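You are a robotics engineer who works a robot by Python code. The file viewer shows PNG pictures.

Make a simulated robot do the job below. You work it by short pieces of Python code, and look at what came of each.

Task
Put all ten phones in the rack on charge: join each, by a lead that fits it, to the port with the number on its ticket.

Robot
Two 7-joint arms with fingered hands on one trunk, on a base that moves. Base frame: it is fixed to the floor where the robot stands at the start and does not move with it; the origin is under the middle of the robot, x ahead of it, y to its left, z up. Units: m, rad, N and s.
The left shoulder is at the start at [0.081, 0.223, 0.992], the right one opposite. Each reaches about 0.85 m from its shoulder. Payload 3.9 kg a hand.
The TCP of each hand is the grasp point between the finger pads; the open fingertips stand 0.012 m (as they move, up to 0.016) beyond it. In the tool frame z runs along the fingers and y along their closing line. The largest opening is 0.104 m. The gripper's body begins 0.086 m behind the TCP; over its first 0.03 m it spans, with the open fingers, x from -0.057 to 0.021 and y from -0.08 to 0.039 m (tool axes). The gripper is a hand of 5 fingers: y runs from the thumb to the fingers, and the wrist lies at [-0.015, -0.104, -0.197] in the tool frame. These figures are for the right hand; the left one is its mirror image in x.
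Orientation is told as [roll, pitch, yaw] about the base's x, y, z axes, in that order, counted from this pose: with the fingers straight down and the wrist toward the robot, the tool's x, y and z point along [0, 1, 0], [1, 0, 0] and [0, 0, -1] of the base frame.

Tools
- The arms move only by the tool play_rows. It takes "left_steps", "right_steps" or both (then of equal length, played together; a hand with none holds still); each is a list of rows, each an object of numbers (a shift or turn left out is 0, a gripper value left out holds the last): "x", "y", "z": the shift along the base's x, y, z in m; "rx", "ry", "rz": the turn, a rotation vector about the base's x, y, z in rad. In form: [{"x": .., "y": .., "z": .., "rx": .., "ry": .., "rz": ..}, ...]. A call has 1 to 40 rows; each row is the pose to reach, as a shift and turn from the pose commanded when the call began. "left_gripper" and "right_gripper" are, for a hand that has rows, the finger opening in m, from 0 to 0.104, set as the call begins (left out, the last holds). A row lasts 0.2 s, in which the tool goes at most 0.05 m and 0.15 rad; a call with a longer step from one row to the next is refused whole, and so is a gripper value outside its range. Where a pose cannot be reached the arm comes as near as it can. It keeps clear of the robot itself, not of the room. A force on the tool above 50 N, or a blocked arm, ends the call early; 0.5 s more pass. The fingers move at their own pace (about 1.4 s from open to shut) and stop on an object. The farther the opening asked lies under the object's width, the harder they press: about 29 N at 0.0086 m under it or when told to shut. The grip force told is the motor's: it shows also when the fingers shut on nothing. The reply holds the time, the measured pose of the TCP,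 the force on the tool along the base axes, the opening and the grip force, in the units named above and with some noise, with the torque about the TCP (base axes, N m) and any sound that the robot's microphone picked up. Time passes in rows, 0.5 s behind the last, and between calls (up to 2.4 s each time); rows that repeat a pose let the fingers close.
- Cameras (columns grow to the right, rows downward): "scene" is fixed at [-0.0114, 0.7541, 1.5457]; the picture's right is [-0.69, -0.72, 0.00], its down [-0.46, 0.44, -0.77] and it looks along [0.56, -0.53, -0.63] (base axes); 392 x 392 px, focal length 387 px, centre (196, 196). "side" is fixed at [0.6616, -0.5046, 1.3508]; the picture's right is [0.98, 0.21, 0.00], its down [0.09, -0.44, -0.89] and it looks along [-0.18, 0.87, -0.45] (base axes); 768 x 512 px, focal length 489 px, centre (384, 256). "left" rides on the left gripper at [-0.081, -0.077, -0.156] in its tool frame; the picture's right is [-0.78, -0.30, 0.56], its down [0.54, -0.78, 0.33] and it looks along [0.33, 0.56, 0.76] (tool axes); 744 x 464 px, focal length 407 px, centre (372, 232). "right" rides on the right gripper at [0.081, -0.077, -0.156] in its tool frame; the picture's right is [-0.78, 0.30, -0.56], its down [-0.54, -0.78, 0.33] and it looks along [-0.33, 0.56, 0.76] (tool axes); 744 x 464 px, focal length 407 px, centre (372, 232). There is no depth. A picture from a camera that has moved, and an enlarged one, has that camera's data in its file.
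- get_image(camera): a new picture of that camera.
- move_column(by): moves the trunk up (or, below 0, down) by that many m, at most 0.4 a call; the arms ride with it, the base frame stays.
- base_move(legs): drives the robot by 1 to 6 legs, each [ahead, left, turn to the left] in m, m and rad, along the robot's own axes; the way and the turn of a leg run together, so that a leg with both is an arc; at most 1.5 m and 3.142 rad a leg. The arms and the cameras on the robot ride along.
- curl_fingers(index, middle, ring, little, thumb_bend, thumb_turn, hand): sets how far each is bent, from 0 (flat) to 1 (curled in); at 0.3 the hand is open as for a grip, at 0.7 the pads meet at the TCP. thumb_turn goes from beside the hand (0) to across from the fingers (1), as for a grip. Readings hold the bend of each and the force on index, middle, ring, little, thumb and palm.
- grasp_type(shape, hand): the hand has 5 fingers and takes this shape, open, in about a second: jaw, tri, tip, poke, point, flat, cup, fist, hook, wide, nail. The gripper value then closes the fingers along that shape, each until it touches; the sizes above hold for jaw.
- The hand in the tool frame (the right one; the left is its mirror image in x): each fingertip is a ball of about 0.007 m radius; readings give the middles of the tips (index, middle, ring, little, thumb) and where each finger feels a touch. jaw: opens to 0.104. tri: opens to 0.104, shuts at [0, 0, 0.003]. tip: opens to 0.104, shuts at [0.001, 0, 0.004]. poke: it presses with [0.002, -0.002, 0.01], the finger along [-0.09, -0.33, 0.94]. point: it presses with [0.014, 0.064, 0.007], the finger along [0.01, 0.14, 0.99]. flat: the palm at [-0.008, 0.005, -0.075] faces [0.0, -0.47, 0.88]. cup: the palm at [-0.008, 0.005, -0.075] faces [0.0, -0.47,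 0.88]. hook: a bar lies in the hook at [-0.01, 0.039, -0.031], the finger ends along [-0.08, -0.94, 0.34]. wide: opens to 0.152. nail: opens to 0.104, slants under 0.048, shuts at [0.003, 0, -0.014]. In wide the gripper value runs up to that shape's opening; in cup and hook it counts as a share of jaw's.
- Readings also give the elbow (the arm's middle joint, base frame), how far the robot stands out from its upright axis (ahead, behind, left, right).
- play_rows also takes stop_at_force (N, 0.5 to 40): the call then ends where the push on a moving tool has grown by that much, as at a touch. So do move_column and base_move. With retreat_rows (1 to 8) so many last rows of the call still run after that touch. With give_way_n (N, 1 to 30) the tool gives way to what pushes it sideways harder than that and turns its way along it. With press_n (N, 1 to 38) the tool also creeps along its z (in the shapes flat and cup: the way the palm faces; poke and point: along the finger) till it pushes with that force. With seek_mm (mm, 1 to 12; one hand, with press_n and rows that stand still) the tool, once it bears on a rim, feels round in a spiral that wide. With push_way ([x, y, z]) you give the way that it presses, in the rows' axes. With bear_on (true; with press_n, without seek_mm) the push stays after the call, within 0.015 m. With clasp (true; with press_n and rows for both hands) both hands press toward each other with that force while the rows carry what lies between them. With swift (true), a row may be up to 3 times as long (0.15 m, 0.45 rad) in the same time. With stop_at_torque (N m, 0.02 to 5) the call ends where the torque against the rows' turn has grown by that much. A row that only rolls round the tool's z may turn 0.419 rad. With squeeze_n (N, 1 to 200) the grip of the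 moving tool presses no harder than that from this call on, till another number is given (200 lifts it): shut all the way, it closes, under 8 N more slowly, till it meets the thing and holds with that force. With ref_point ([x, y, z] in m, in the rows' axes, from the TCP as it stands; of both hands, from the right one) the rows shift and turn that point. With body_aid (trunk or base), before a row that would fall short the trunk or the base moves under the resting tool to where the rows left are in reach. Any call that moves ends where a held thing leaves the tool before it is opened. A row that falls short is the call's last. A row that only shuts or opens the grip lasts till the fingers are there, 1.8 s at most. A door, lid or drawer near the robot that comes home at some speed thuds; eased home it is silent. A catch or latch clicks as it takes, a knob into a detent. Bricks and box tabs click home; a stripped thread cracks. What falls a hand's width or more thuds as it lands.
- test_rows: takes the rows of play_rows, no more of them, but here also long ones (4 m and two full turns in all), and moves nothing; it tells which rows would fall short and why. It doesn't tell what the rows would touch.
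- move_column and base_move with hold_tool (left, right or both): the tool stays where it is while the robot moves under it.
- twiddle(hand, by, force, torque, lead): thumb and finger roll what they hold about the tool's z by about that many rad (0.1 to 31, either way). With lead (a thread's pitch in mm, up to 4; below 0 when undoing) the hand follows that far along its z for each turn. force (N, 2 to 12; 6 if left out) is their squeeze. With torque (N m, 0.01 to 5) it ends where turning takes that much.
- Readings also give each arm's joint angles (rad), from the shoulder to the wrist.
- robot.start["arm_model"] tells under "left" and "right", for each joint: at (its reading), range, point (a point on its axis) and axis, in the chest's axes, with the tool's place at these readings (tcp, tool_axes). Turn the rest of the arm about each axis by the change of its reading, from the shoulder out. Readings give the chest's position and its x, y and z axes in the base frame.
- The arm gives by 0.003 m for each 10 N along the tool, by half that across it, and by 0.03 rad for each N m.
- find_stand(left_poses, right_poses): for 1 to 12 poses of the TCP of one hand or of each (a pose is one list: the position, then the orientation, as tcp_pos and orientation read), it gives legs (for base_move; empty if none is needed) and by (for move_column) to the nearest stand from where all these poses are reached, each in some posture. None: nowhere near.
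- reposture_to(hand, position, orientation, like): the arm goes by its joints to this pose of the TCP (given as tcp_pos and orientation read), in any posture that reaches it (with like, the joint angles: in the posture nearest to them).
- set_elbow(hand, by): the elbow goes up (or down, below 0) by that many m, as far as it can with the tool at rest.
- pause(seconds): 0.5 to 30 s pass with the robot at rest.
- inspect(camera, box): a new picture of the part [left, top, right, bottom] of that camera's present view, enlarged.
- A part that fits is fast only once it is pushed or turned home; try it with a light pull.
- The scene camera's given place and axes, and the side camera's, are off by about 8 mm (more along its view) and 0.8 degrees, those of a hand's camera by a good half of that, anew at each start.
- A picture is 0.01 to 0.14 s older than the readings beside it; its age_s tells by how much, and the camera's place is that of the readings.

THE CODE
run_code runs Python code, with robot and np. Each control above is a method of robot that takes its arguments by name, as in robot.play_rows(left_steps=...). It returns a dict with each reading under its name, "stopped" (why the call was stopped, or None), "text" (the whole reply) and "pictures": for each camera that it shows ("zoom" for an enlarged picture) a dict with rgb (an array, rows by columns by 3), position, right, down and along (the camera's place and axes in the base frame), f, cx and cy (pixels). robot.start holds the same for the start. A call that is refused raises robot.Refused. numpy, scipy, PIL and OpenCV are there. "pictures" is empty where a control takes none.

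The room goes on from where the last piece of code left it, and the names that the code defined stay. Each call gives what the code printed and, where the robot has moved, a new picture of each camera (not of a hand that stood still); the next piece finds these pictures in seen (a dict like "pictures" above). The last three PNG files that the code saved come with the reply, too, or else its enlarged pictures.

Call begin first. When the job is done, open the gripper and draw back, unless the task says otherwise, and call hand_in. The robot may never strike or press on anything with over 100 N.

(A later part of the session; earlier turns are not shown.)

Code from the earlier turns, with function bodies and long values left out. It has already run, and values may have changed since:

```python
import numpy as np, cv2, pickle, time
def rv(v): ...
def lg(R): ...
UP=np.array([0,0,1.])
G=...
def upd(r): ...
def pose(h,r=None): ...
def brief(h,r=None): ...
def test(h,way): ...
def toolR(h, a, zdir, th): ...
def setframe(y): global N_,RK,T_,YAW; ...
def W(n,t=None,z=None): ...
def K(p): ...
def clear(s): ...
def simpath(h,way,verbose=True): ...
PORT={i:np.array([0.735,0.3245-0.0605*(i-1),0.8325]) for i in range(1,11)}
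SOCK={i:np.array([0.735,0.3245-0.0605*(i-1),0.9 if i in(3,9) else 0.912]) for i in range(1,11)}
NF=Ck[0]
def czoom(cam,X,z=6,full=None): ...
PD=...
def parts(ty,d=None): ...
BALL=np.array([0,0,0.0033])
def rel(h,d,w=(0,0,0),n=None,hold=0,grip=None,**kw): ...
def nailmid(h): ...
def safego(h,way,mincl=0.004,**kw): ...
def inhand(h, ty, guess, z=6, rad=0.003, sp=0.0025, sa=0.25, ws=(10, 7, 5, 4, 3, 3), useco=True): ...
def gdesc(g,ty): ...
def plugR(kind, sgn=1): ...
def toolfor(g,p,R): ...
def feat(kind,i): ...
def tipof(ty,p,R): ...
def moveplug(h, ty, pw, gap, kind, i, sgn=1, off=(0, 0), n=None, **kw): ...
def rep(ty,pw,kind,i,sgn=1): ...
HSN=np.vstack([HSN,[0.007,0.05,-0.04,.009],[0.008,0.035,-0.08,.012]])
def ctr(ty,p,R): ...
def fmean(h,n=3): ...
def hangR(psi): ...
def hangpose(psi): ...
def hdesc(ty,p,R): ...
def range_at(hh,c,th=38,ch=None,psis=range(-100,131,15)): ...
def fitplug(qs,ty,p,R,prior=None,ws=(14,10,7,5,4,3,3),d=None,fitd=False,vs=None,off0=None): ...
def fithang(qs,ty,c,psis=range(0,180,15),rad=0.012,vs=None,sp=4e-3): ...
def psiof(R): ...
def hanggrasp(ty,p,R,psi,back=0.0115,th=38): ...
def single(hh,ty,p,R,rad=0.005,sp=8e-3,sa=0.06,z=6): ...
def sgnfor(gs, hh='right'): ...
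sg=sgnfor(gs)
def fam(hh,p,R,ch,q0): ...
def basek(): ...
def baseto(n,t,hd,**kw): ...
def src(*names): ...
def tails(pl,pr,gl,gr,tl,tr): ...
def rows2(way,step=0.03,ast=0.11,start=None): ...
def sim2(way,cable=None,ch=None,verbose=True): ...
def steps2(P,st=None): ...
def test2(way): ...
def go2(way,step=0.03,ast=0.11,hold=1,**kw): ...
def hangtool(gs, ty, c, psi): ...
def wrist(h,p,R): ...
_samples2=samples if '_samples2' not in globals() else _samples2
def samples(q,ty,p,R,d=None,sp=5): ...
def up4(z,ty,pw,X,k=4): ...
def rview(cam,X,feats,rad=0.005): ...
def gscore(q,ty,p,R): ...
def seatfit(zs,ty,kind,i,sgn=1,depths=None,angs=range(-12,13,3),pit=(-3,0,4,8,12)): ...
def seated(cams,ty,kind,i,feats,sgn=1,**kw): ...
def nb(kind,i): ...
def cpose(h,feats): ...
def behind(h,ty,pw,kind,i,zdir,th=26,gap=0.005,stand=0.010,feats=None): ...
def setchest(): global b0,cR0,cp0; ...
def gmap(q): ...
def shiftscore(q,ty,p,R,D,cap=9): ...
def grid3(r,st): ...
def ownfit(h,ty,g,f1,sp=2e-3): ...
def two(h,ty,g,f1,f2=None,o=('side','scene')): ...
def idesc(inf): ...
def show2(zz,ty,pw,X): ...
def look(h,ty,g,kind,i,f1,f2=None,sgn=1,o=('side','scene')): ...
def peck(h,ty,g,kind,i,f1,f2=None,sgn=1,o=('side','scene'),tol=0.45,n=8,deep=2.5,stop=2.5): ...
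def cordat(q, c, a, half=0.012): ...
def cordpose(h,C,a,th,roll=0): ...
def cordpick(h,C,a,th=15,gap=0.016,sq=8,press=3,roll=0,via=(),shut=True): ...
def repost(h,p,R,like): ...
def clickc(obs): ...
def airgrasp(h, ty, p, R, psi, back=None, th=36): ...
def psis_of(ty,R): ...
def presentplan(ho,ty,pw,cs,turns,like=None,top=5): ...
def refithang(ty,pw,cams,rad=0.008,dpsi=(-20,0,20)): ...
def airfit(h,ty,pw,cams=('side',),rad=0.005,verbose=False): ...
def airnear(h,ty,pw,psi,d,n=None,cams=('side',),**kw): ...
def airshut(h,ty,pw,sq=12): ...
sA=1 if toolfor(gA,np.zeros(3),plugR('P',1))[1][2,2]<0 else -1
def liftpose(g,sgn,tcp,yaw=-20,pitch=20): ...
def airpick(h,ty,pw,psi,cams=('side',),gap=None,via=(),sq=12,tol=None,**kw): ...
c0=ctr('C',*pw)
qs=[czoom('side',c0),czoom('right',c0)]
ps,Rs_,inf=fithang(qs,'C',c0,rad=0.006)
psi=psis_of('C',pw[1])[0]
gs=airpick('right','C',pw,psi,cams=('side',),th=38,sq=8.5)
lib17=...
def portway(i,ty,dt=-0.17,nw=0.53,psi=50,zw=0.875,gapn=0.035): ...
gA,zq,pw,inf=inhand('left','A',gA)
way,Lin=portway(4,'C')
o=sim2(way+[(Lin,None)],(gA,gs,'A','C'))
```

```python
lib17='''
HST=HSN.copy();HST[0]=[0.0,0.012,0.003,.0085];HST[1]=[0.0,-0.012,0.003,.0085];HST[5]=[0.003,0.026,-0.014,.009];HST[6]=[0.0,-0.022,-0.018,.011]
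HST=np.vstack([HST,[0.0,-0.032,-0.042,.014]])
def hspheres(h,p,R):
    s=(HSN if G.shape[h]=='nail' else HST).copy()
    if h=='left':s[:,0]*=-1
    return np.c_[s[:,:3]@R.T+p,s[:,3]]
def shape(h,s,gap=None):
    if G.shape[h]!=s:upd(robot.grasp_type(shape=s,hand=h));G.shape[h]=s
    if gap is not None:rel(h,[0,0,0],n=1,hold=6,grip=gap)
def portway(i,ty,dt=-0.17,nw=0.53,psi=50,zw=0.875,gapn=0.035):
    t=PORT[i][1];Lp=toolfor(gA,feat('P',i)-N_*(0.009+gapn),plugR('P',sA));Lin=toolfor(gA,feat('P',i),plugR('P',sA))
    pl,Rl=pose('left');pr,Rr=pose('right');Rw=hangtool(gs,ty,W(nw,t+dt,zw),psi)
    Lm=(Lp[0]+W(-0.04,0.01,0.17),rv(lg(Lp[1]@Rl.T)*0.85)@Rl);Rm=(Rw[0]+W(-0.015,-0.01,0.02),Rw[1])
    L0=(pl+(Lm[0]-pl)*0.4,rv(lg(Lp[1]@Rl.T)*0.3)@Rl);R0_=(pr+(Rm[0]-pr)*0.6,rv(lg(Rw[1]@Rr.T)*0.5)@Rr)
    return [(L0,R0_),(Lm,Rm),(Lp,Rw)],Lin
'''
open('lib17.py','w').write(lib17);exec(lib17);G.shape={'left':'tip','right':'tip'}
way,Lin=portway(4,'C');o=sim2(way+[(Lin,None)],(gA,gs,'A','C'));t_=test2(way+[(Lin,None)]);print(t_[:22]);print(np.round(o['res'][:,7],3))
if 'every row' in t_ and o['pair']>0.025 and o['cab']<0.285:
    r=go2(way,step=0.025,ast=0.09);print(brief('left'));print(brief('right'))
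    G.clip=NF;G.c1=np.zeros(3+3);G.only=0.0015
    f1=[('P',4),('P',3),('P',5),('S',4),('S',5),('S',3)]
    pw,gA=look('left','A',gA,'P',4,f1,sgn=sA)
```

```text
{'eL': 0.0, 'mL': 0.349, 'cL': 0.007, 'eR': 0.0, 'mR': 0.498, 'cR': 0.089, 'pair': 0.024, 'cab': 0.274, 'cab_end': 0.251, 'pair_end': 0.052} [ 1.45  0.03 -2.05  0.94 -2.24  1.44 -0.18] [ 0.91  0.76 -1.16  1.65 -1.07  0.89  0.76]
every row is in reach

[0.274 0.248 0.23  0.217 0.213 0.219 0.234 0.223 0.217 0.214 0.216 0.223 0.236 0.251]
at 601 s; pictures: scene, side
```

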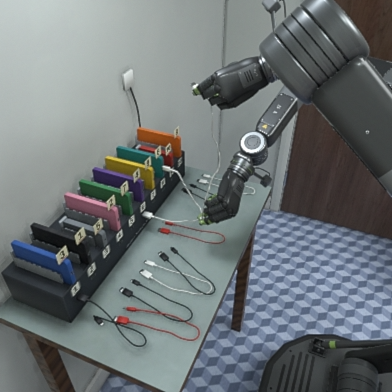

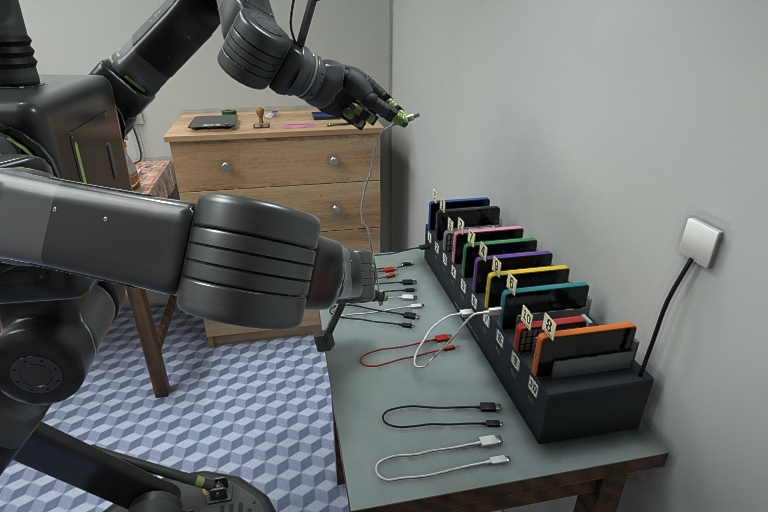

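```python
way,Lin=portway(4,'C',dt=-0.18,zw=0.86,nw=0.535);o=sim2(way+[(Lin,None)],(gA,gs,'A','C'));t_=test2(way+[(Lin,None)]);print(t_[:22]);print(np.round(o['res'][:,6],3))
if 'every row' in t_ and o['pair']>0.02 and o['cab']<0.285:
    r=go2(way,step=0.025,ast=0.09);print(brief('left'));print(brief('right'))
    G.clip=NF;G.c1=np.zeros(3+3);G.only=0.0015
    f1=[('P',4),('P',3),('P',5),('S',4),('S',5),('S',3)]
    pw,gA=look('left','A',gA,'P',4,f1,sgn=sA)
```

```text
{'eL': 0.0, 'mL': 0.349, 'cL': 0.007, 'eR': 0.0, 'mR': 0.506, 'cR': 0.074, 'pair': 0.037, 'cab': 0.277, 'cab_end': 0.251, 'pair_end': 0.06} [ 1.45  0.03 -2.05  0.94 -2.24  1.44 -0.18] [ 0.89  0.76 -1.15  1.6  -1.05  0.91  0.69]
every row is in reach

[0.175 0.183 0.184 0.175 0.171 0.165 0.158 0.133 0.108 0.082 0.058 0.037 0.047 0.06 ]
left p=[0.5666 0.3843 0.8342] o=[-0.615  0.002  1.976] F=[-0.2, -0.6, -0.7] gap=0.0112 grip=12.2 ff=[11.0, 0.0, 0.1, 0.0, 11.0, 0.0] q=[1.501, 0.099, -2.096, 1.229, -2.224, 1.534, -0.002] stop=None
right p=[0.5081 0.1686 0.8643] o=[-0.946  0.004  2.851] F=[-0.2, -0.1, 0.4] gap=0.0 grip=8.6 ff=[8.6, 0.0, 0.1, 0.0, 8.6, 0.0] q=[1.433, 0.778, -1.943, 1.613, -0.349, 0.635, 0.246] stop=None
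tip n,t,z [-35.7  -4.1  -2. ]  roll,pitchdown,yaw [-1.4  0.4 -0.2] c(tool) [-2.3  1.4  5.9] axis [-0.813 -0.004  0.58 inl 0.91 ref 1 sl -0.1 lat 0.0 sc [5.5 6.3]
at 610 s; pictures: scene, right, left, side, a.png
```

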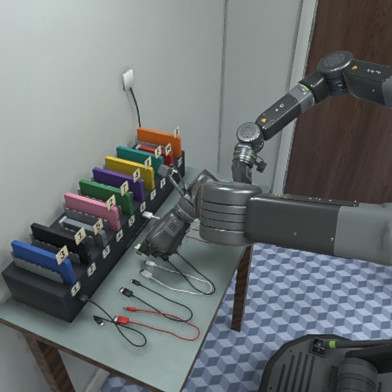

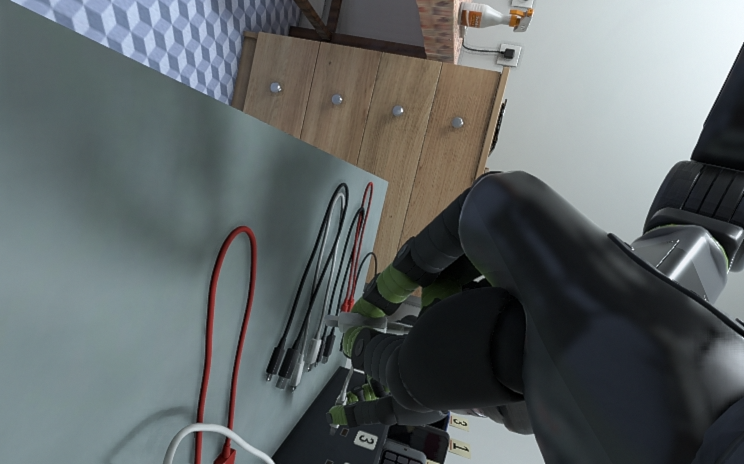

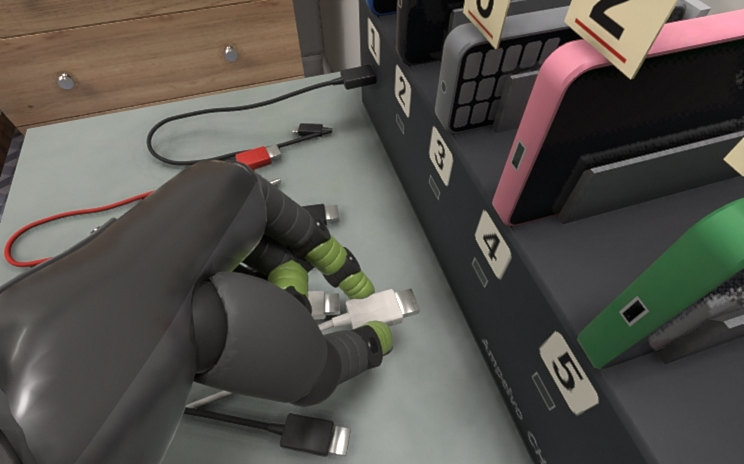

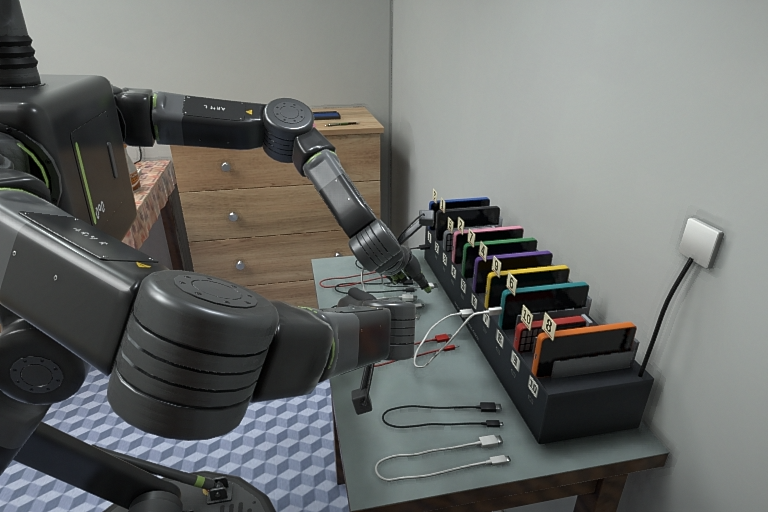

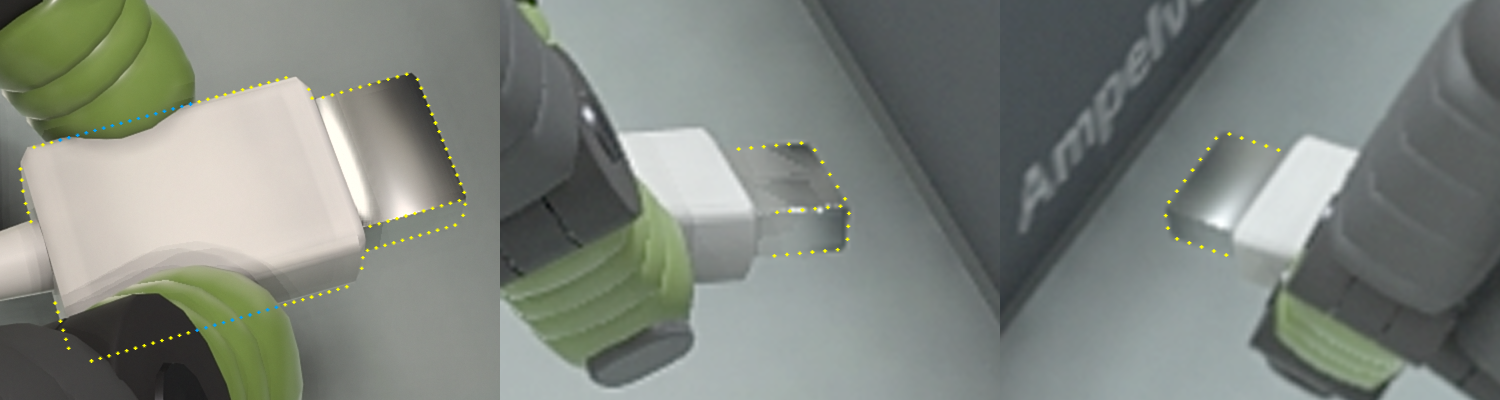

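```python
lib18='''
def samples(q,ty,p,R,d=None,sp=5):
    S_=_samples2(q,ty,p,R,d,sp)
    if q.get('only'):
        PP=parts(ty,d);x=np.zeros(len(S_))
        for m,V in ((S_[:,0]==0,PP[0][0]),(S_[:,0]>=1,PP[1][0])):
            s=S_[m];x[m]=(V[s[:,1].astype(int)]*(1-s[:,3:4])+V[s[:,2].astype(int)]*s[:,3:4])[:,0]
        S_=S_[x>q['only']]
    return S_
def snapped(r):return 'snap' in r['text'] or 'click' in r['text']
def state(h,ty,g,kind,i,f1,sgn,o,tag=''):
    F=fmean(h);pw,g,zz,inf=two(h,ty,g,f1,None,o=o);e=K(tipof(ty,*pw)-feat(kind,i))*1000;w=np.degrees(K(lg(pw[1]@plugR(kind,sgn).T)))
    print(tag,'tip',np.round(e,1),'rpy',np.round(w,1),'F',np.round(F,1),'ff',G.r[h+'_finger forces'][0],idesc(inf));G.last=(pw,g,zz,inf);return pw,g,e,w,F,inf[0]
def enter(h,ty,g,kind,i,sgn,f1=None,o=('side','scene'),tol=0.55,n=9,stop=4):
    f1=f1 or [(kind,i)]+nb(kind,i)[:6];G.clip=feat(kind,i)@N_;ok=False
    for k in range(n):
        pw,g,e,w,F,inf=state(h,ty,g,kind,i,f1,sgn,o,k);lat=max(abs(e[1]),abs(e[2]))
        if G.r[h+'_finger forces'][0]<0.8:print('lost');break
        if inf['inl']<0.45:print('bad fit');break
        if e[0]>0.7 and lat<1.3:ok=True;break
        if k==n-1 or lat>12 or (lat>4 and e[0]>-5):break
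        if e[0]<-12 or (np.abs(w).max()>2.2 and e[0]<-1.2 and F[0]>-0.8):moveplug(h,ty,pw,0.007 if e[0]<-12 else 0.0035,kind,i,sgn,stop_at_force=3)
        elif F[0]<-0.8 or (e[0]>-0.5 and lat>tol):rel(h,W(-2.5-e[0],-e[1]*0.6,-e[2]*0.6)*1e-3,n=3)
        elif lat<tol and e[0]>-4.2:rel(h,W(3.6-e[0],-e[1]*0.5,-e[2]*0.5)*1e-3,n=int((3.6-e[0])/0.6)+1,stop_at_force=stop)
        else:
            gn=0.9 if lat>2 else 0.65;rel(h,W((-2.6-e[0])*0.8,-e[1]*gn,-e[2]*gn)*1e-3,n=3)
    show2(G.last[2],ty,pw,feat(kind,i));G.ent=(e,w,F)
    return g,ok
def home(h,ty,g,kind,i,sgn,fmax=13):
    e,w,F=G.ent;arm=(PD[ty][3]+0.55*PD[ty][0])*1e-3;d=W(0,np.clip(np.radians(w[2])*arm*0.7,-1e-3,1e-3),np.clip(-np.radians(w[1])*arm*0.7,-1e-3,1e-3))
    if np.linalg.norm(d)>3e-4:rel(h,d,n=2)
    L=PD[ty][3]*1e-3-e[0]*1e-3+0.0055;r=rel(h,N_*L,n=int(L/0.0006),stop_at_force=float(max(4,fmax+min(0,F[0]))));print(brief(h),r[h+'_fingertips'][::4])
    return snapped(r)
'''
open('lib18.py','w').write(lib18);exec(lib18)
G.only=-0.004
gA,ok=enter('left','A',gA,'P',4,sA)
if ok:print(home('left','A',gA,'P',4,sA))
```

```text
0 tip [-35.8  -4.2  -2.2] rpy [-1.5  0.8 -0.3] F [-0.1 -0.1 -0.1] ff 11.1 inl 0.93 ref 1 sl 0.1 lat 0.0 sc [5.9 6.1]
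1 tip [-6.8  1.6 -1.3] rpy [ 0.1  0.7 -0. ] F [-0.   0.  -0.3] ff 11.0 inl 0.78 ref 1 sl 0.2 lat 0.3 sc [5.7 4.8]
2 tip [-2.6  0.6 -1.8] rpy [-0.9  1.5 -1.1] F [-0.  -0.2  0.1] ff 11.5 inl 0.77 ref 1 sl 0.3 lat 0.1 sc [6.4 6.7]
3 tip [-2.1 -1.  -0.1] rpy [-0.1  1.9 -0.8] F [-0.2 -0.   0.2] ff 11.0 inl 0.80 ref 1 sl 0.1 lat 0.0 sc [6.9 6.3]
4 tip [-3.4  0.8  0.2] rpy [-0.2  2.3 -0.9] F [-0.5 -0.4 -0.1] ff 11.0 inl 0.76 ref 1 sl 0.1 lat 0.1 sc [6.7 6.3]
5 tip [-3.5  0.4 -0.2] rpy [ 0.   0.5 -0.1] F [0.3 0.  0.3] ff 11.0 inl 0.77 ref 1 sl 0.2 lat 0.0 sc [6.4 6.7]
6 tip [ 2.3 -0.5  0.9] rpy [-0.3 -7.  -2.3] F [-3.4 -0.1  0.2] ff 11.1 inl 0.76 ref 1 sl -1.2 lat 0.1 sc [6.1 6.5]
  ! ["stopped in row 16 (left hand): the force on the tool changed by as much as was asked; the commanded pose now lies on the row's line, as far along as the tool got"]
left p=[0.6064 0.4061 0.8363] o=[-0.658 -0.032  2.006] F=[-4.7, -1.8, -0.1] gap=0.0111 grip=11.5 ff=[12.1, 0.1, 0.0, 0.0, 11.9, 0.0] q=[1.457, 0.003, -2.105, 0.953, -2.234, 1.468, -0.103] stop=stopped in row 16 (left hand): the force on the tool changed by as much as was asked; the commanded pose now lies on the row's line, as far along as the tool got [[-0.001, 0.013, 0.0045], [0.0014, -0.0119, 0.0025]]
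False
at 658 s; pictures: scene, left, side, a.png
```

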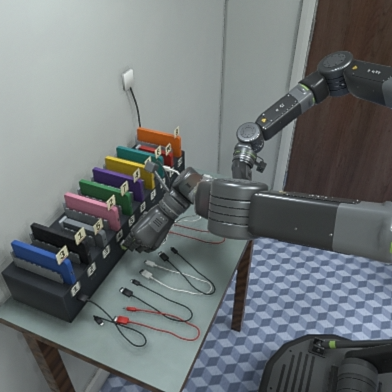

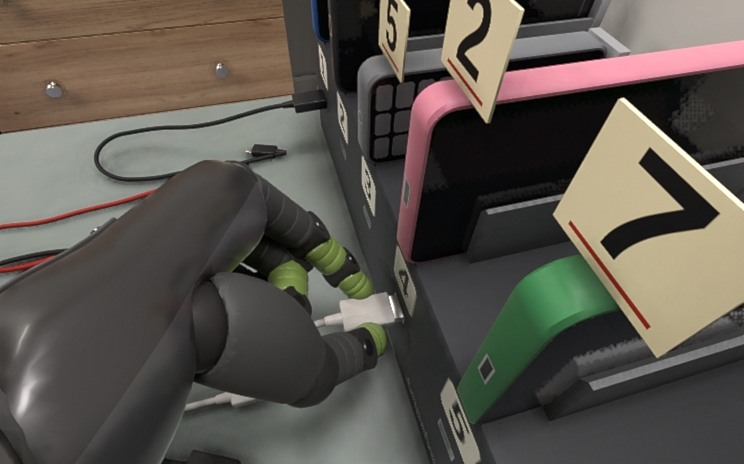

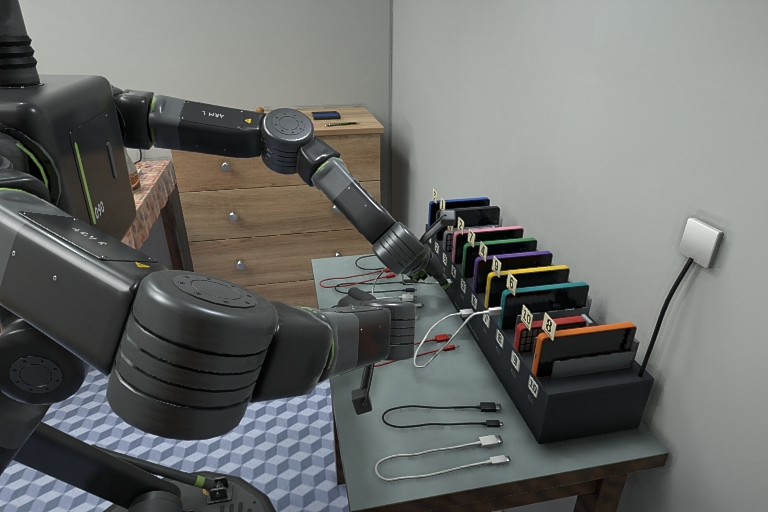

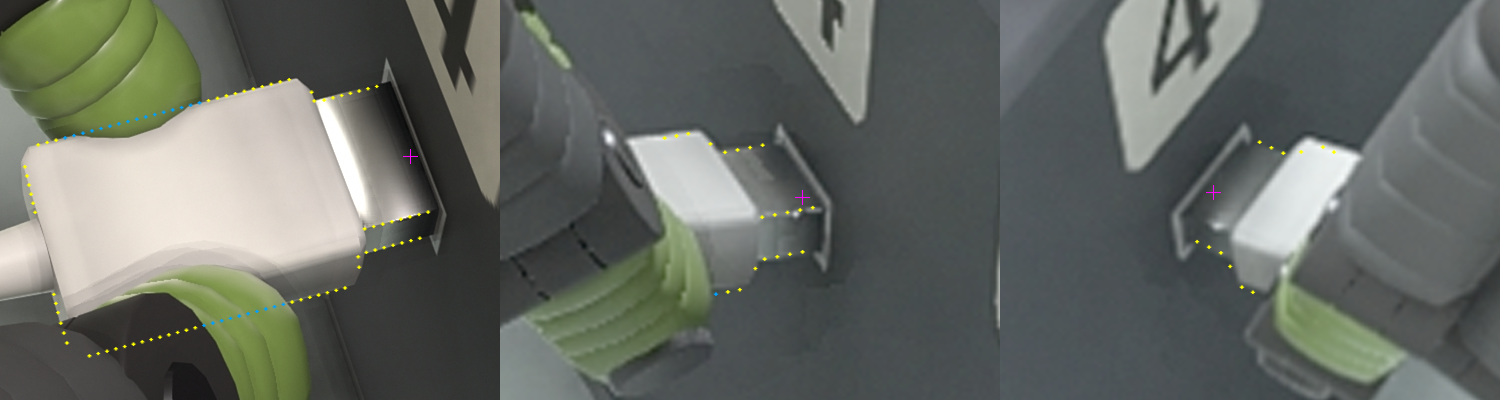

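```python
f1=[('P',4)]+nb('P',4)[:6]
pw,gA,e,w,F,inf=state('left','A',gA,'P',4,f1,sA,('side','scene'));print(gdesc(gA,'A'));show2(G.last[2],'A',pw,feat('P',4))
```

```text
tip [ 4.8 -0.7  0.8] rpy [ 1.5 -5.7 -5.5] F [-5.9  0.1  0.6] ff 12.2 inl 0.80 ref 1 sl -1.2 lat 0.0 sc [6.5 6.9]
c(tool) [2.2 3.3 6.2] axis [-0.838 -0.125  0.532] y [ 0.1   -0.992 -0.076]
at 664 s; pictures: scene, side, a.png
```

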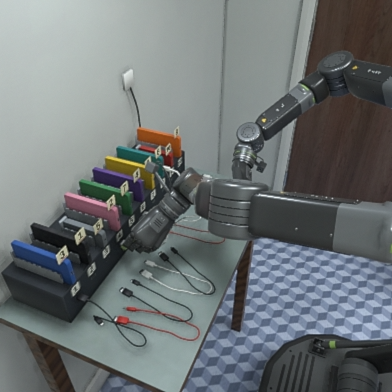

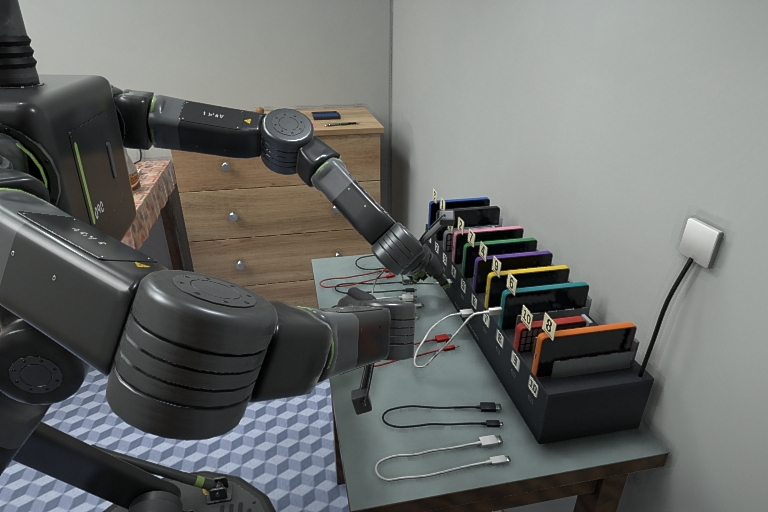

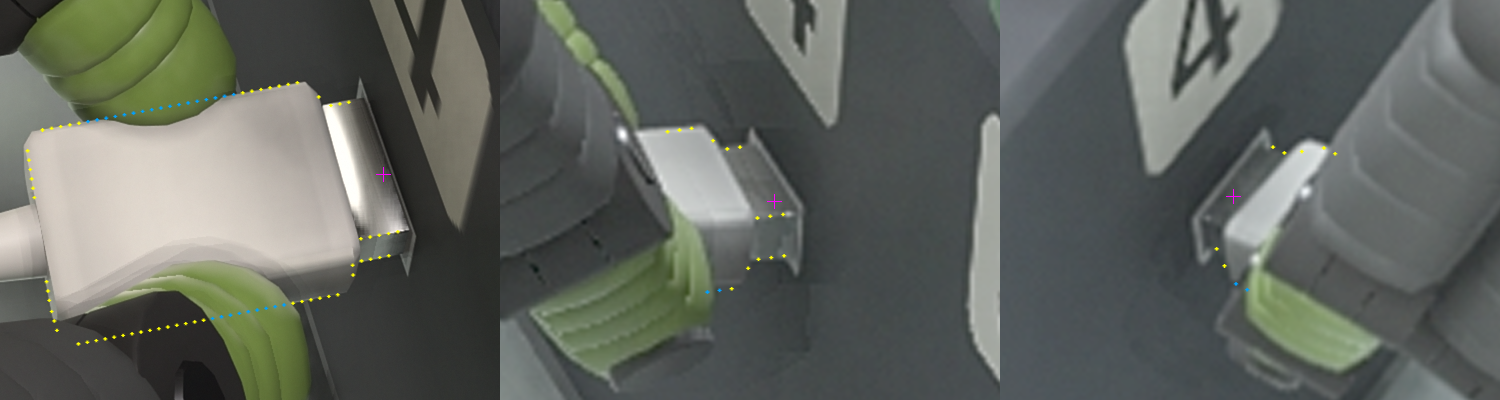

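```python
rel('left',W(-0.0005,-0.0016,0.0017),n=5,hold=1)
pw,gA,e,w,F,inf=state('left','A',gA,'P',4,f1,sA,('side','scene'));G.ent=(e,w,F);show2(G.last[2],'A',pw,feat('P',4))
print(home('left','A',gA,'P',4,sA))
pw,gA,e,w,F,inf=state('left','A',gA,'P',4,f1,sA,('side','scene'));print(gdesc(gA,'A'));show2(G.last[2],'A',pw,feat('P',4))
```

```text
tip [ 4.9 -1.   1.6] rpy [ 0.4 -6.9 -3.3] F [-4.   0.5 -0.8] ff 11.8 inl 0.72 ref 1 sl -2.1 lat 0.1 sc [6.5 6. ]
left p=[0.6128 0.4062 0.8395] o=[-0.663 -0.033  2.007] F=[-11.5, -2.8, -0.1] gap=0.0117 grip=12.3 ff=[13.9, 0.0, 0.0, 0.1, 11.8, 0.0] q=[1.452, -0.014, -2.101, 0.906, -2.231, 1.454, -0.126] stop=None [[0.0007, 0.0146, 0.0044], [0.0038, -0.011, 0.0014]]
False
 tip [10.4  2.5  0.1] rpy [ 0.4 -7.3 -3.7] F [-12.    2.1   0.3] ff 13.8 inl 0.93 ref 1 sl 2.6 lat 0.3 sc [3.5 5.4]
c(tool) [2.7 6.5 6.1] axis [-0.858 -0.092  0.505] y [ 0.063 -0.995 -0.074]
at 678 s; pictures: scene, left, side, a.png
```

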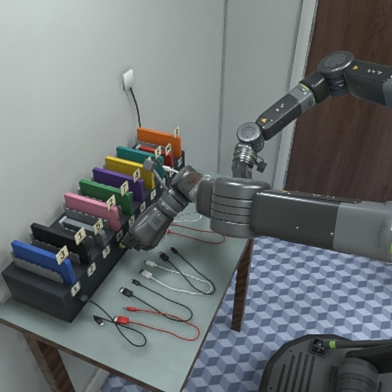

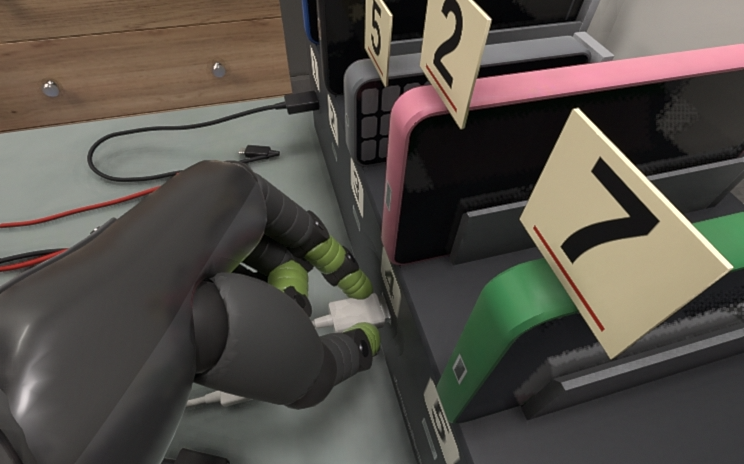

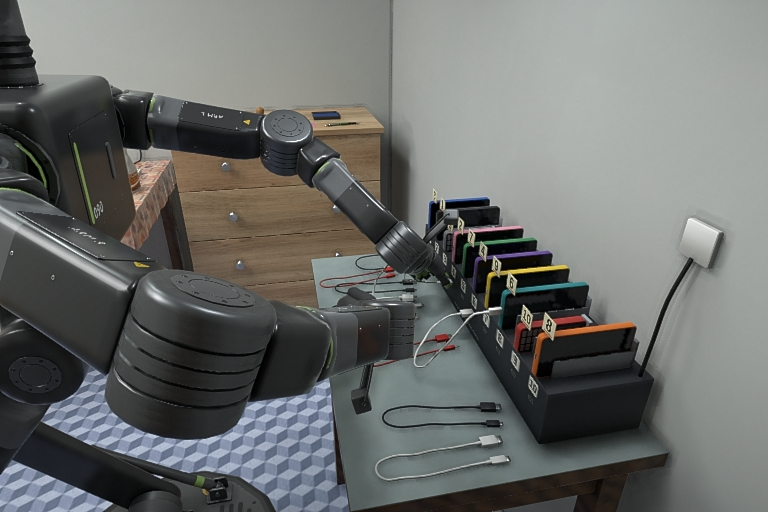

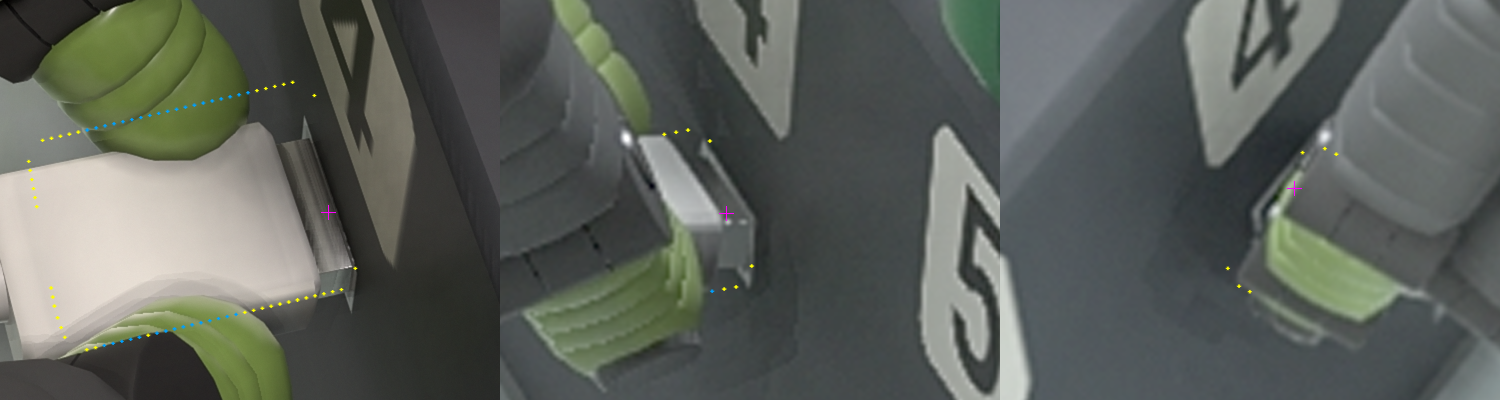

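```python
lib19='''
def ballmid(h):return nailmid(h)+[0,-0.0008,0.0008] if G.shape[h]=='nail' else BALL+[0,0,0.0003]
def behind(h,ty,pw,kind,i,zdir,th=30,gap=0.005,stand=0.010,feats=None):
    feats=feats or nb(kind,i)[:6]
    rear=pw[0]-pw[1][:,0]*PD[ty][0]*1e-3;Rg=toolR(h,N_,zdir,th);cg=rear-pw[1][:,0]*stand;pg=cg-Rg@ballmid(h)
    pt,Rt=cpose(h,feats);rel(h,pg-N_*0.003-pt,lg(Rg@Rt.T),n=4,hold=1)
    pt,Rt=cpose(h,feats);print('off',np.round(K(pt-pg)*1000,1))
    r=rel(h,pg-pt,n=3,hold=5,grip=gap);print('gap',r[h+'_finger_gap'],r[h+'_finger forces'][::4],r[h+'_fingertips'][::4])
    r=rel(h,pw[1][:,0]*0.008,n=12,stop_at_force=1.5);pt,Rt=cpose(h,feats);b=pt+Rt@ballmid(h);e=K(b-feat(kind,i));print('balls at',np.round(e*1000,1),r['stopped'] is not None,r.get(h+'_touch'))
    return e
def letgo(h,gap=0.026,back=0.028):
    F=fmean(h)
    if F[0]<-2:rel(h,N_*F[0]*0.0004,n=3)
    rel(h,[0,0,0],n=1,hold=5,grip=gap);return rel(h,W(-back,0,0.001),n=6,hold=1,stop_at_force=3)
'''
open('lib19.py','w').write(lib19);exec(lib19)
G.used|={('P',4)}
letgo('left');pw=seated(['left','side'],'A','P',4,nb('P',4)[:6],sgn=sA,depths=np.arange(0.004,0.009,0.0008),angs=range(-9,10,3),pit=(0,3,6))
e=behind('left','A',pw,'P',4,-UP,th=33)
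r=rel('left',W(0.0004,-e[1],-e[2]-0.0004),n=5,hold=1);print(brief('left'))
pw=seated(['left','side'],'A','P',4,nb('P',4)[:6],sgn=sA,depths=np.arange(0.004,0.009,0.0008),angs=range(-6,7,3),pit=(0,3,6))
```

```text
seated? tip n,t,z [ 7.1  0.  -0.4]  roll,pitchdown,yaw [-6.9  2.2  2.3] of 9 inl 0.94 score 13.0
off [-2.1 -0.5 -0.3]
gap 0.0062 [0.8, 1.0] [[-0.0004, 0.007, 0.0036], [-0.0009, -0.0087, 0.002]]
  ! ["stopped in row 7 (left hand): the force on the tool changed by as much as was asked; the commanded pose now lies on the row's line, as far along as the tool got"]
balls at [-32.7  -0.2   0.7] True [[-0.0045, 0.0059, 0.0069], None, None, None, [-0.0008, -0.0032, 0.0052]]
left p=[0.5901 0.3999 0.8339] o=[-0.585  0.001  1.97 ] F=[0.9, 0.1, 0.9] gap=0.0022 grip=0.6 ff=[1.6, 0.1, 0.1, 0.0, 0.7, 0.1] q=[1.489, 0.068, -2.084, 1.075, -2.194, 1.473, -0.127] stop=None
seated? tip n,t,z [6.4 0.1 0.1]  roll,pitchdown,yaw [-1.5 -2.3  0.2] of 9 inl 0.67 score 14.5
at 702 s; pictures: scene, left, side, a.png
```

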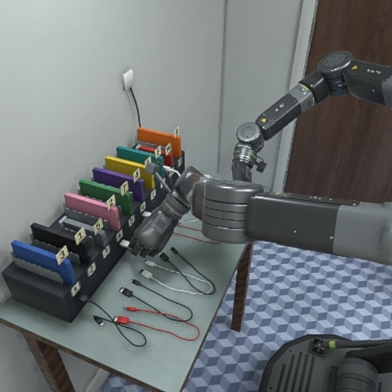

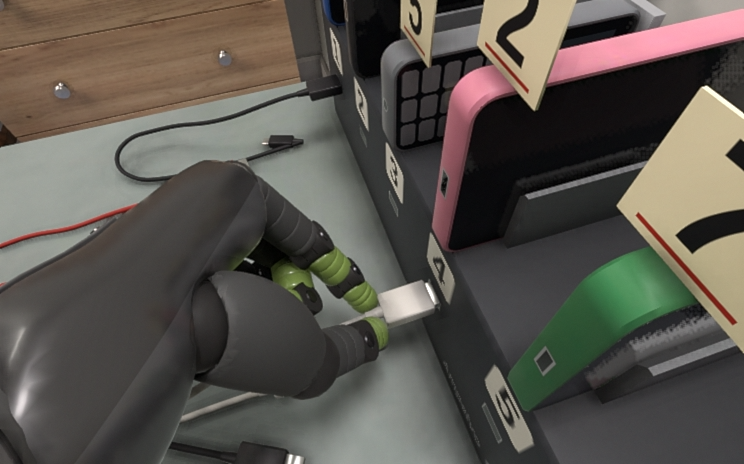

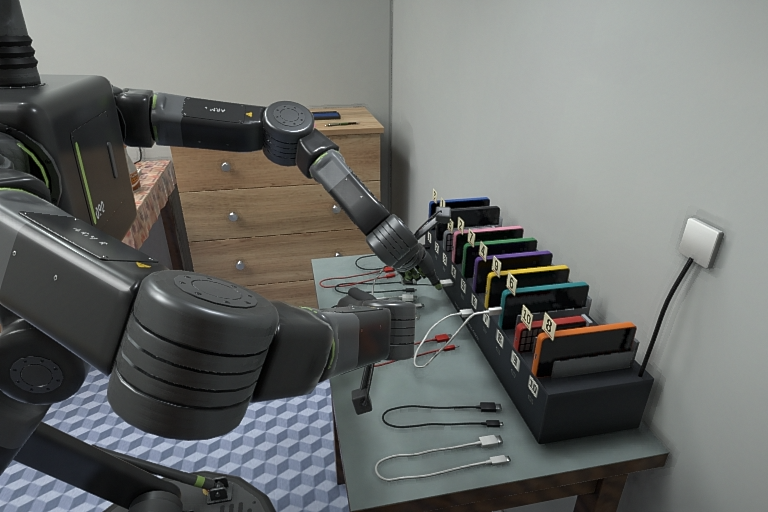

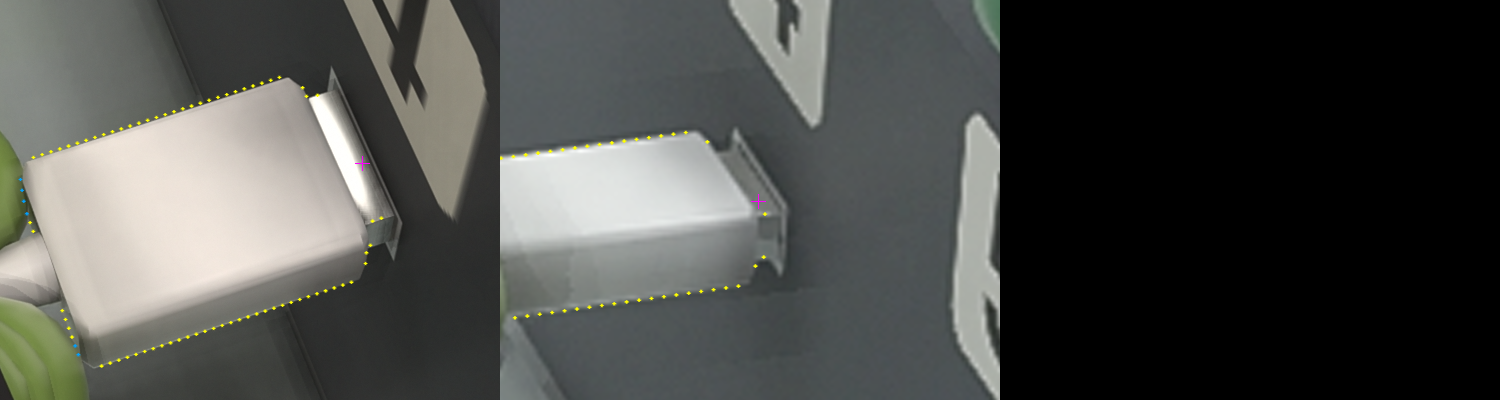

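```python
r=rel('left',N_*0.011,n=18,stop_at_force=16);print(brief('left'),snapped(r))
pw=seated(['left','side'],'A','P',4,nb('P',4)[:6],sgn=sA,depths=np.arange(0.006,0.0096,0.0008),angs=(-3,0,3),pit=(0,3))
```

```text
! ['heard: snap']
left p=[0.5952 0.4035 0.8341] o=[-0.576 -0.001  1.977] F=[-13.2, -4.6, 0.8] gap=0.0022 grip=0.8 ff=[12.6, 0.0, 0.0, 0.0, 1.9, 0.0] q=[1.477, 0.047, -2.08, 1.014, -2.182, 1.459, -0.166] stop=None True
seated? tip n,t,z [ 9.2 -0.5  0.8]  roll,pitchdown,yaw [-1.6 -7.7 -4.8] of 9 inl 0.92 score 14.8
at 709 s; pictures: scene, left, side, a.png
```

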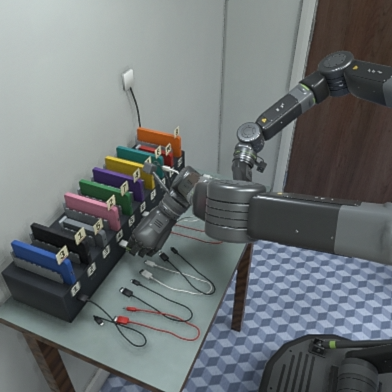

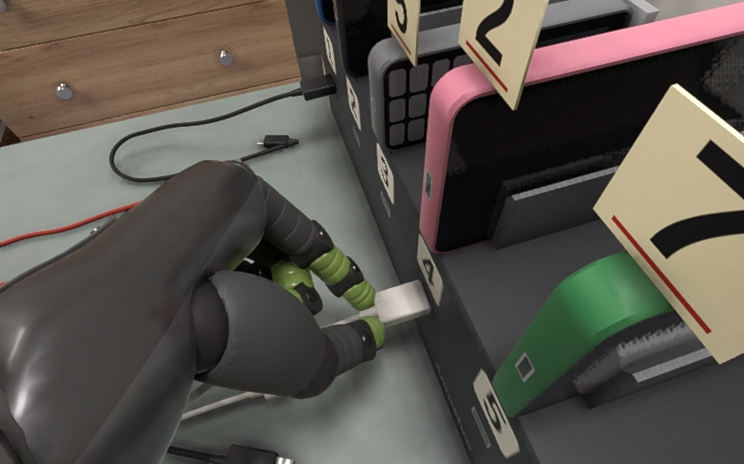

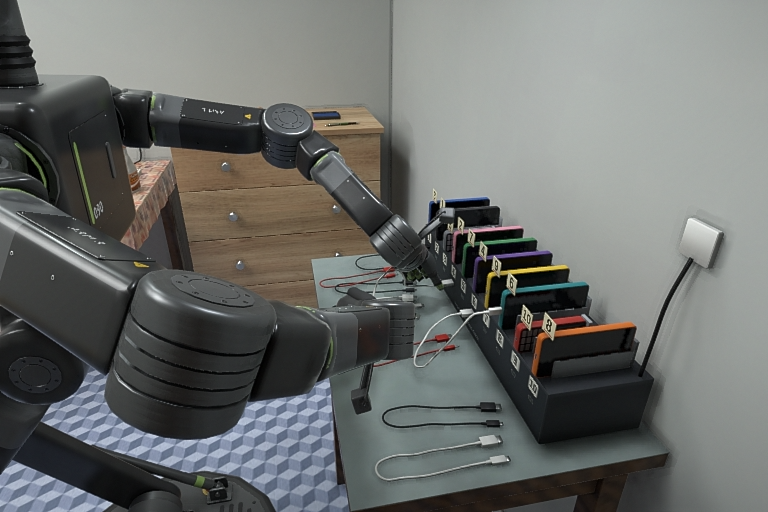

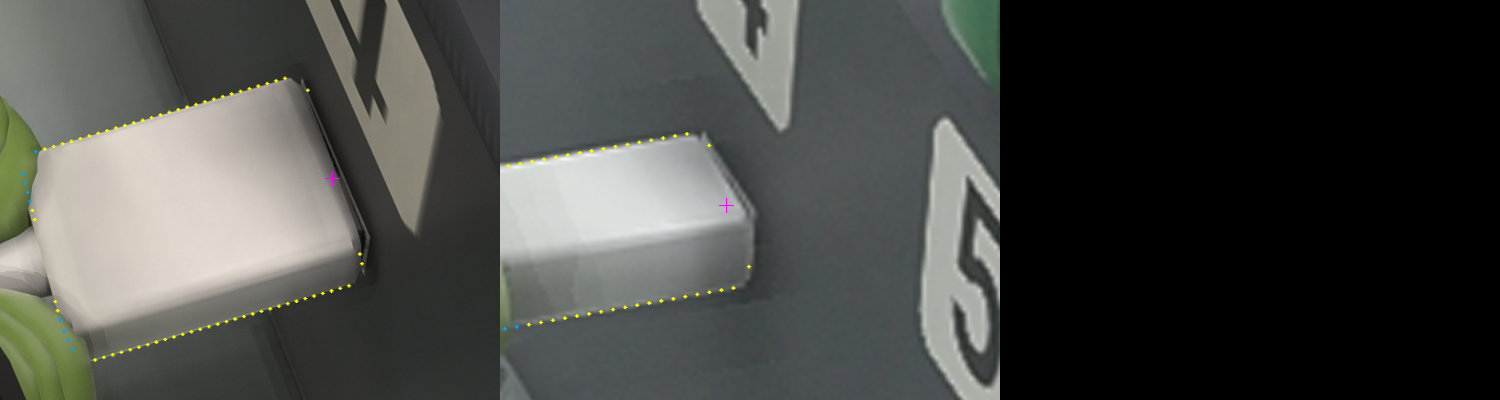

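```python
lib20='''
def lpark(via=True):
    p,R=pose('left');bt=basek()[1];k=K(p);tt=max(k[1]+0.08,bt+0.27)
    way=([(p+W(-0.02,0,0.07),R)] if via else [])+[(W(0.58,k[1]+0.04,1.02),R),(W(0.50,tt,1.06),toolR('left',N_*0.8-T_*0.6,-UP,25))]
    return safego('left',way,hold=1)
def phoneway(i,ty,gapn=0.045):
    Rp=toolfor(gs,feat('S',i)-N_*gapn,plugR('S',sg));p,R=pose('right');k=K(Rp[0])
    return [(W(0.585,(k[1]*2+K(p)[1])/3,0.925),rv(lg(Rp[1]@R.T)*0.75)@R),Rp]
'''
open('lib20.py','w').write(lib20);exec(lib20)
letgo('left',back=0.012);pw=seated(['left','side'],'A','P',4,nb('P',4)[:6],sgn=sA,depths=np.arange(0.007,0.0096,0.0008),angs=(-3,0,3),pit=(0,3))
r=lpark();print(brief('left'))
baseto(0.075,0.125,0,hold_tool='right');print(brief('right'))
gs,zq,pw,inf=inhand('right','C',gs);print(gdesc(gs,'C'),inf['inl']);sg=sgnfor(gs)
way=phoneway(6,'C');Rin=toolfor(gs,feat('S',6),plugR('S',sg));simpath('right',way+[Rin]);print(test('right',way+[Rin])[:200])
```

```text
seated? tip n,t,z [ 9.1 -0.1  0.4]  roll,pitchdown,yaw [-7.4 -4.9 -1.1] of 9 inl 0.90 score 14.5
left p=[0.3481 0.4571 1.0568] o=[-0.441  0.     1.331] F=[-0.4, 0.5, -0.3] gap=0.026 grip=0.1 ff=[0.1, 0.1, 0.1, 0.0, 0.1, 0.0] q=[2.196, 1.126, -2.059, 2.382, -2.128, 1.485, -0.798] stop=None
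base [0.082 0.129 0.088] None []
right p=[0.508  0.1693 0.8639] o=[-0.945  0.007  2.848] F=[0.0, -0.5, 0.3] gap=0.0 grip=8.4 ff=[8.6, 0.0, 0.1, 0.0, 8.5, 0.1] q=[1.401, 0.986, -1.908, 1.541, -0.356, 0.887, 0.131] stop=None
c(tool) [ 2.5 -1.3  3.7] axis [ 0.892 -0.177  0.417] y [-0.419  0.026  0.908] 0.8571428571428571
sim maxerr 0.000 minmarg 0.33 clear 0.003 other 0.207 [ 1.59 -0.05 -1.99  0.79 -1.93  1.63 -0.37]
every row is in reach
right fingertips at the last pose, as now bent (base frame): [[0.658, 0.293, 0.911], [0.621, 0.29, 0.963], [0.604, 0.287, 0.963], [0.591, 0.286, 0.963], [0.653, 0.305, 0.912]]
at 731 s; pictures: scene, left, side, a.png
```

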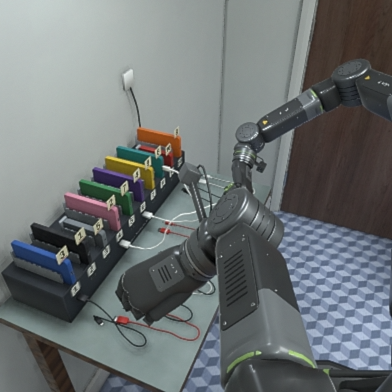

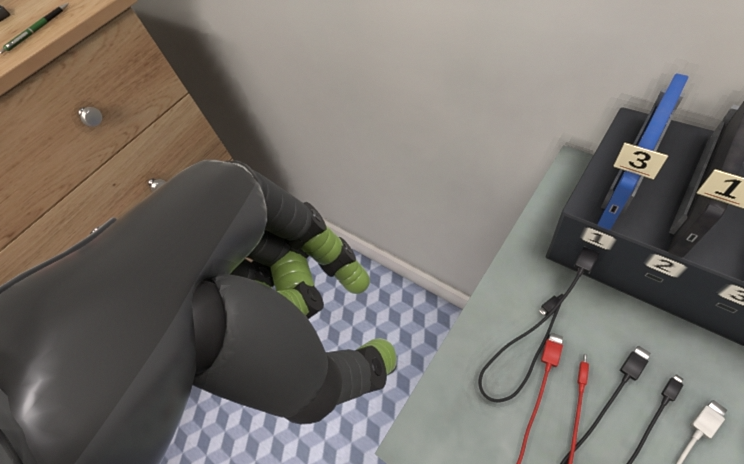

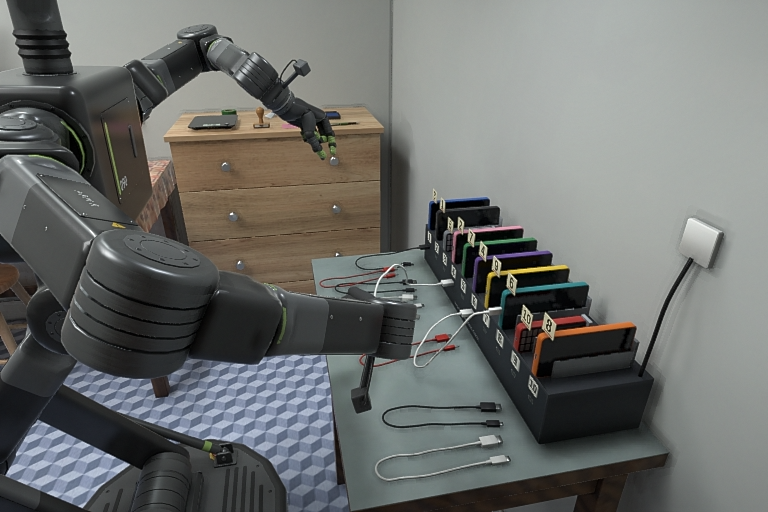

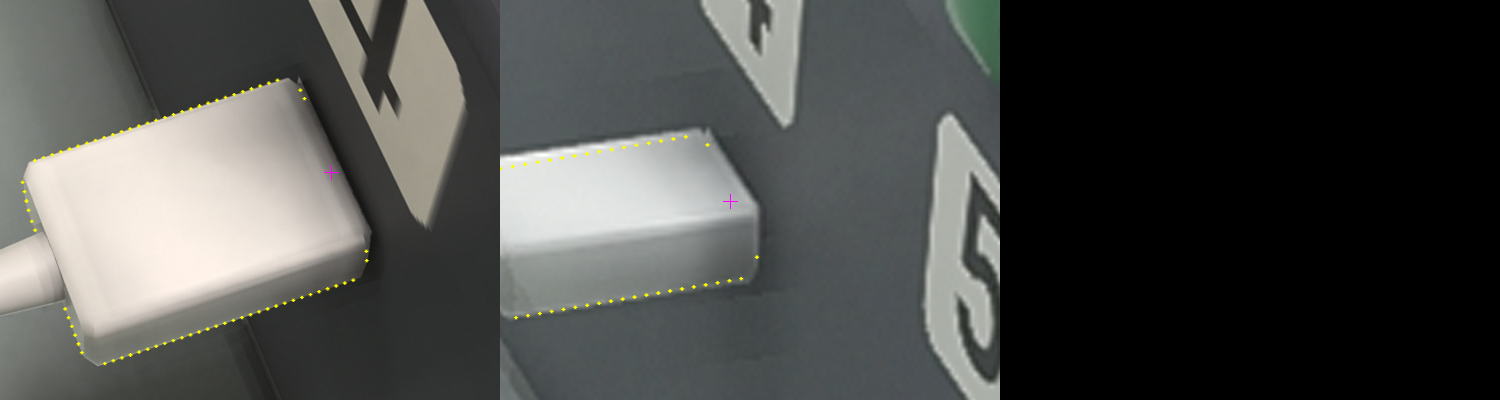

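```python
r=safego('right',way,ast=0.08,hold=1);print(brief('right'))
G.c1=np.zeros(6);G.only=0.0015;G.clip=SOCK[6][0]
gs,zq,pw,inf=inhand('right','C',gs);print(gdesc(gs,'C'),inf['inl'],rep('C',pw,'S',6,sg))
print(np.round(clear(hspheres('right',*toolfor(gs,feat('S',6),plugR('S',sg))))*1000))
gs,ok=enter('right','C',gs,'S',6,sg);print(ok,gdesc(gs,'C'))
```

```text
right p=[0.6116 0.2772 0.9155] o=[ 0.435  0.018 -1.346] F=[0.9, -0.2, 0.2] gap=0.0 grip=8.2 ff=[8.8, 0.0, 0.1, 0.0, 8.8, 0.0] q=[1.705, 0.026, -2.138, 1.112, -1.775, 1.613, -0.148] stop=None
c(tool) [ 1.6 -0.   3.3] axis [ 0.857 -0.158  0.49 ] y [-0.494  0.015  0.869] 0.9876543209876543 tip n,t,z [-39.   -1.7  -1. ]  roll,pitchdown,yaw [ 1.1  4.7 -1.1]
[  6.   2.  34.  52.  69.  13.   8.  45.  58.  30.  81. 104. 106.  27.  49.  16.]
0 tip [-40.   -2.1  -0.7] rpy [ 1.   4.6 -1.2] F [-0.  -0.1 -0.3] ff 8.7 inl 0.99 ref 0 sl 0.1 lat 1.2 sc [7.1 6. ]
1 tip [-7.8 -0.4 -1. ] rpy [0.3 0.1 0.2] F [0.1 0.3 0.2] ff 8.8 inl 0.82 ref 1 sl -2.8 lat 0.1 sc [6.9 6.2]
2 tip [-4.8  0.6 -0.1] rpy [0.2 0.1 1. ] F [-0.1 -0.   0. ] ff 8.8 inl 0.95 ref 0 sl -3.3 lat 0.4 sc [7.1 6.8]
3 tip [-1.4  0.7 -0.9] rpy [0.3 0.3 1. ] F [-0.5  0.2 -0. ] ff 9.1 inl 0.87 ref 0 sl -1.3 lat 1.4 sc [6.6 7. ]
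4 tip [-2.3  0.2 -0. ] rpy [ 2.5  1.1 -1.5] F [-0.2 -0.1 -0.2] ff 9.0 inl 0.61 ref 1 sl -0.0 lat 0.1 sc [6.8 6.8]
5 tip [-3.6  0.5  1.1] rpy [ 0.6  0.1 -0.6] F [0.3 0.1 0. ] ff 9.0 inl 0.72 ref 1 sl -1.8 lat 0.1 sc [7.4 6.4]
6 tip [-3.1 -0.8 -0.1] rpy [ 0.7  0.1 -0.7] F [-0.2 -0.  -0.3] ff 9.0 inl 0.77 ref 1 sl -2.4 lat 0.1 sc [6.3 6.6]
7 tip [-2.8  2.7 -0.4] rpy [ 0.8  0.2 -0.6] F [-0.1 -0.1  0.1] ff 9.0 inl 0.73 ref 0 sl -1.9 lat 0.6 sc [7.3 5.9]
8 tip [-2.7 -1.   0.2] rpy [ 0.7  0.  -0.6] F [-0.1  0.2 -0.3] ff 9.1 inl 0.71 ref 1 sl -1.6 lat 0.0 sc [6.9 6.6]
False c(tool) [ 1.5 -0.9  3.4] axis [ 0.854 -0.124  0.506] y [-0.513 -0.035  0.858]
at 754 s; pictures: scene, right, side, a.png
```

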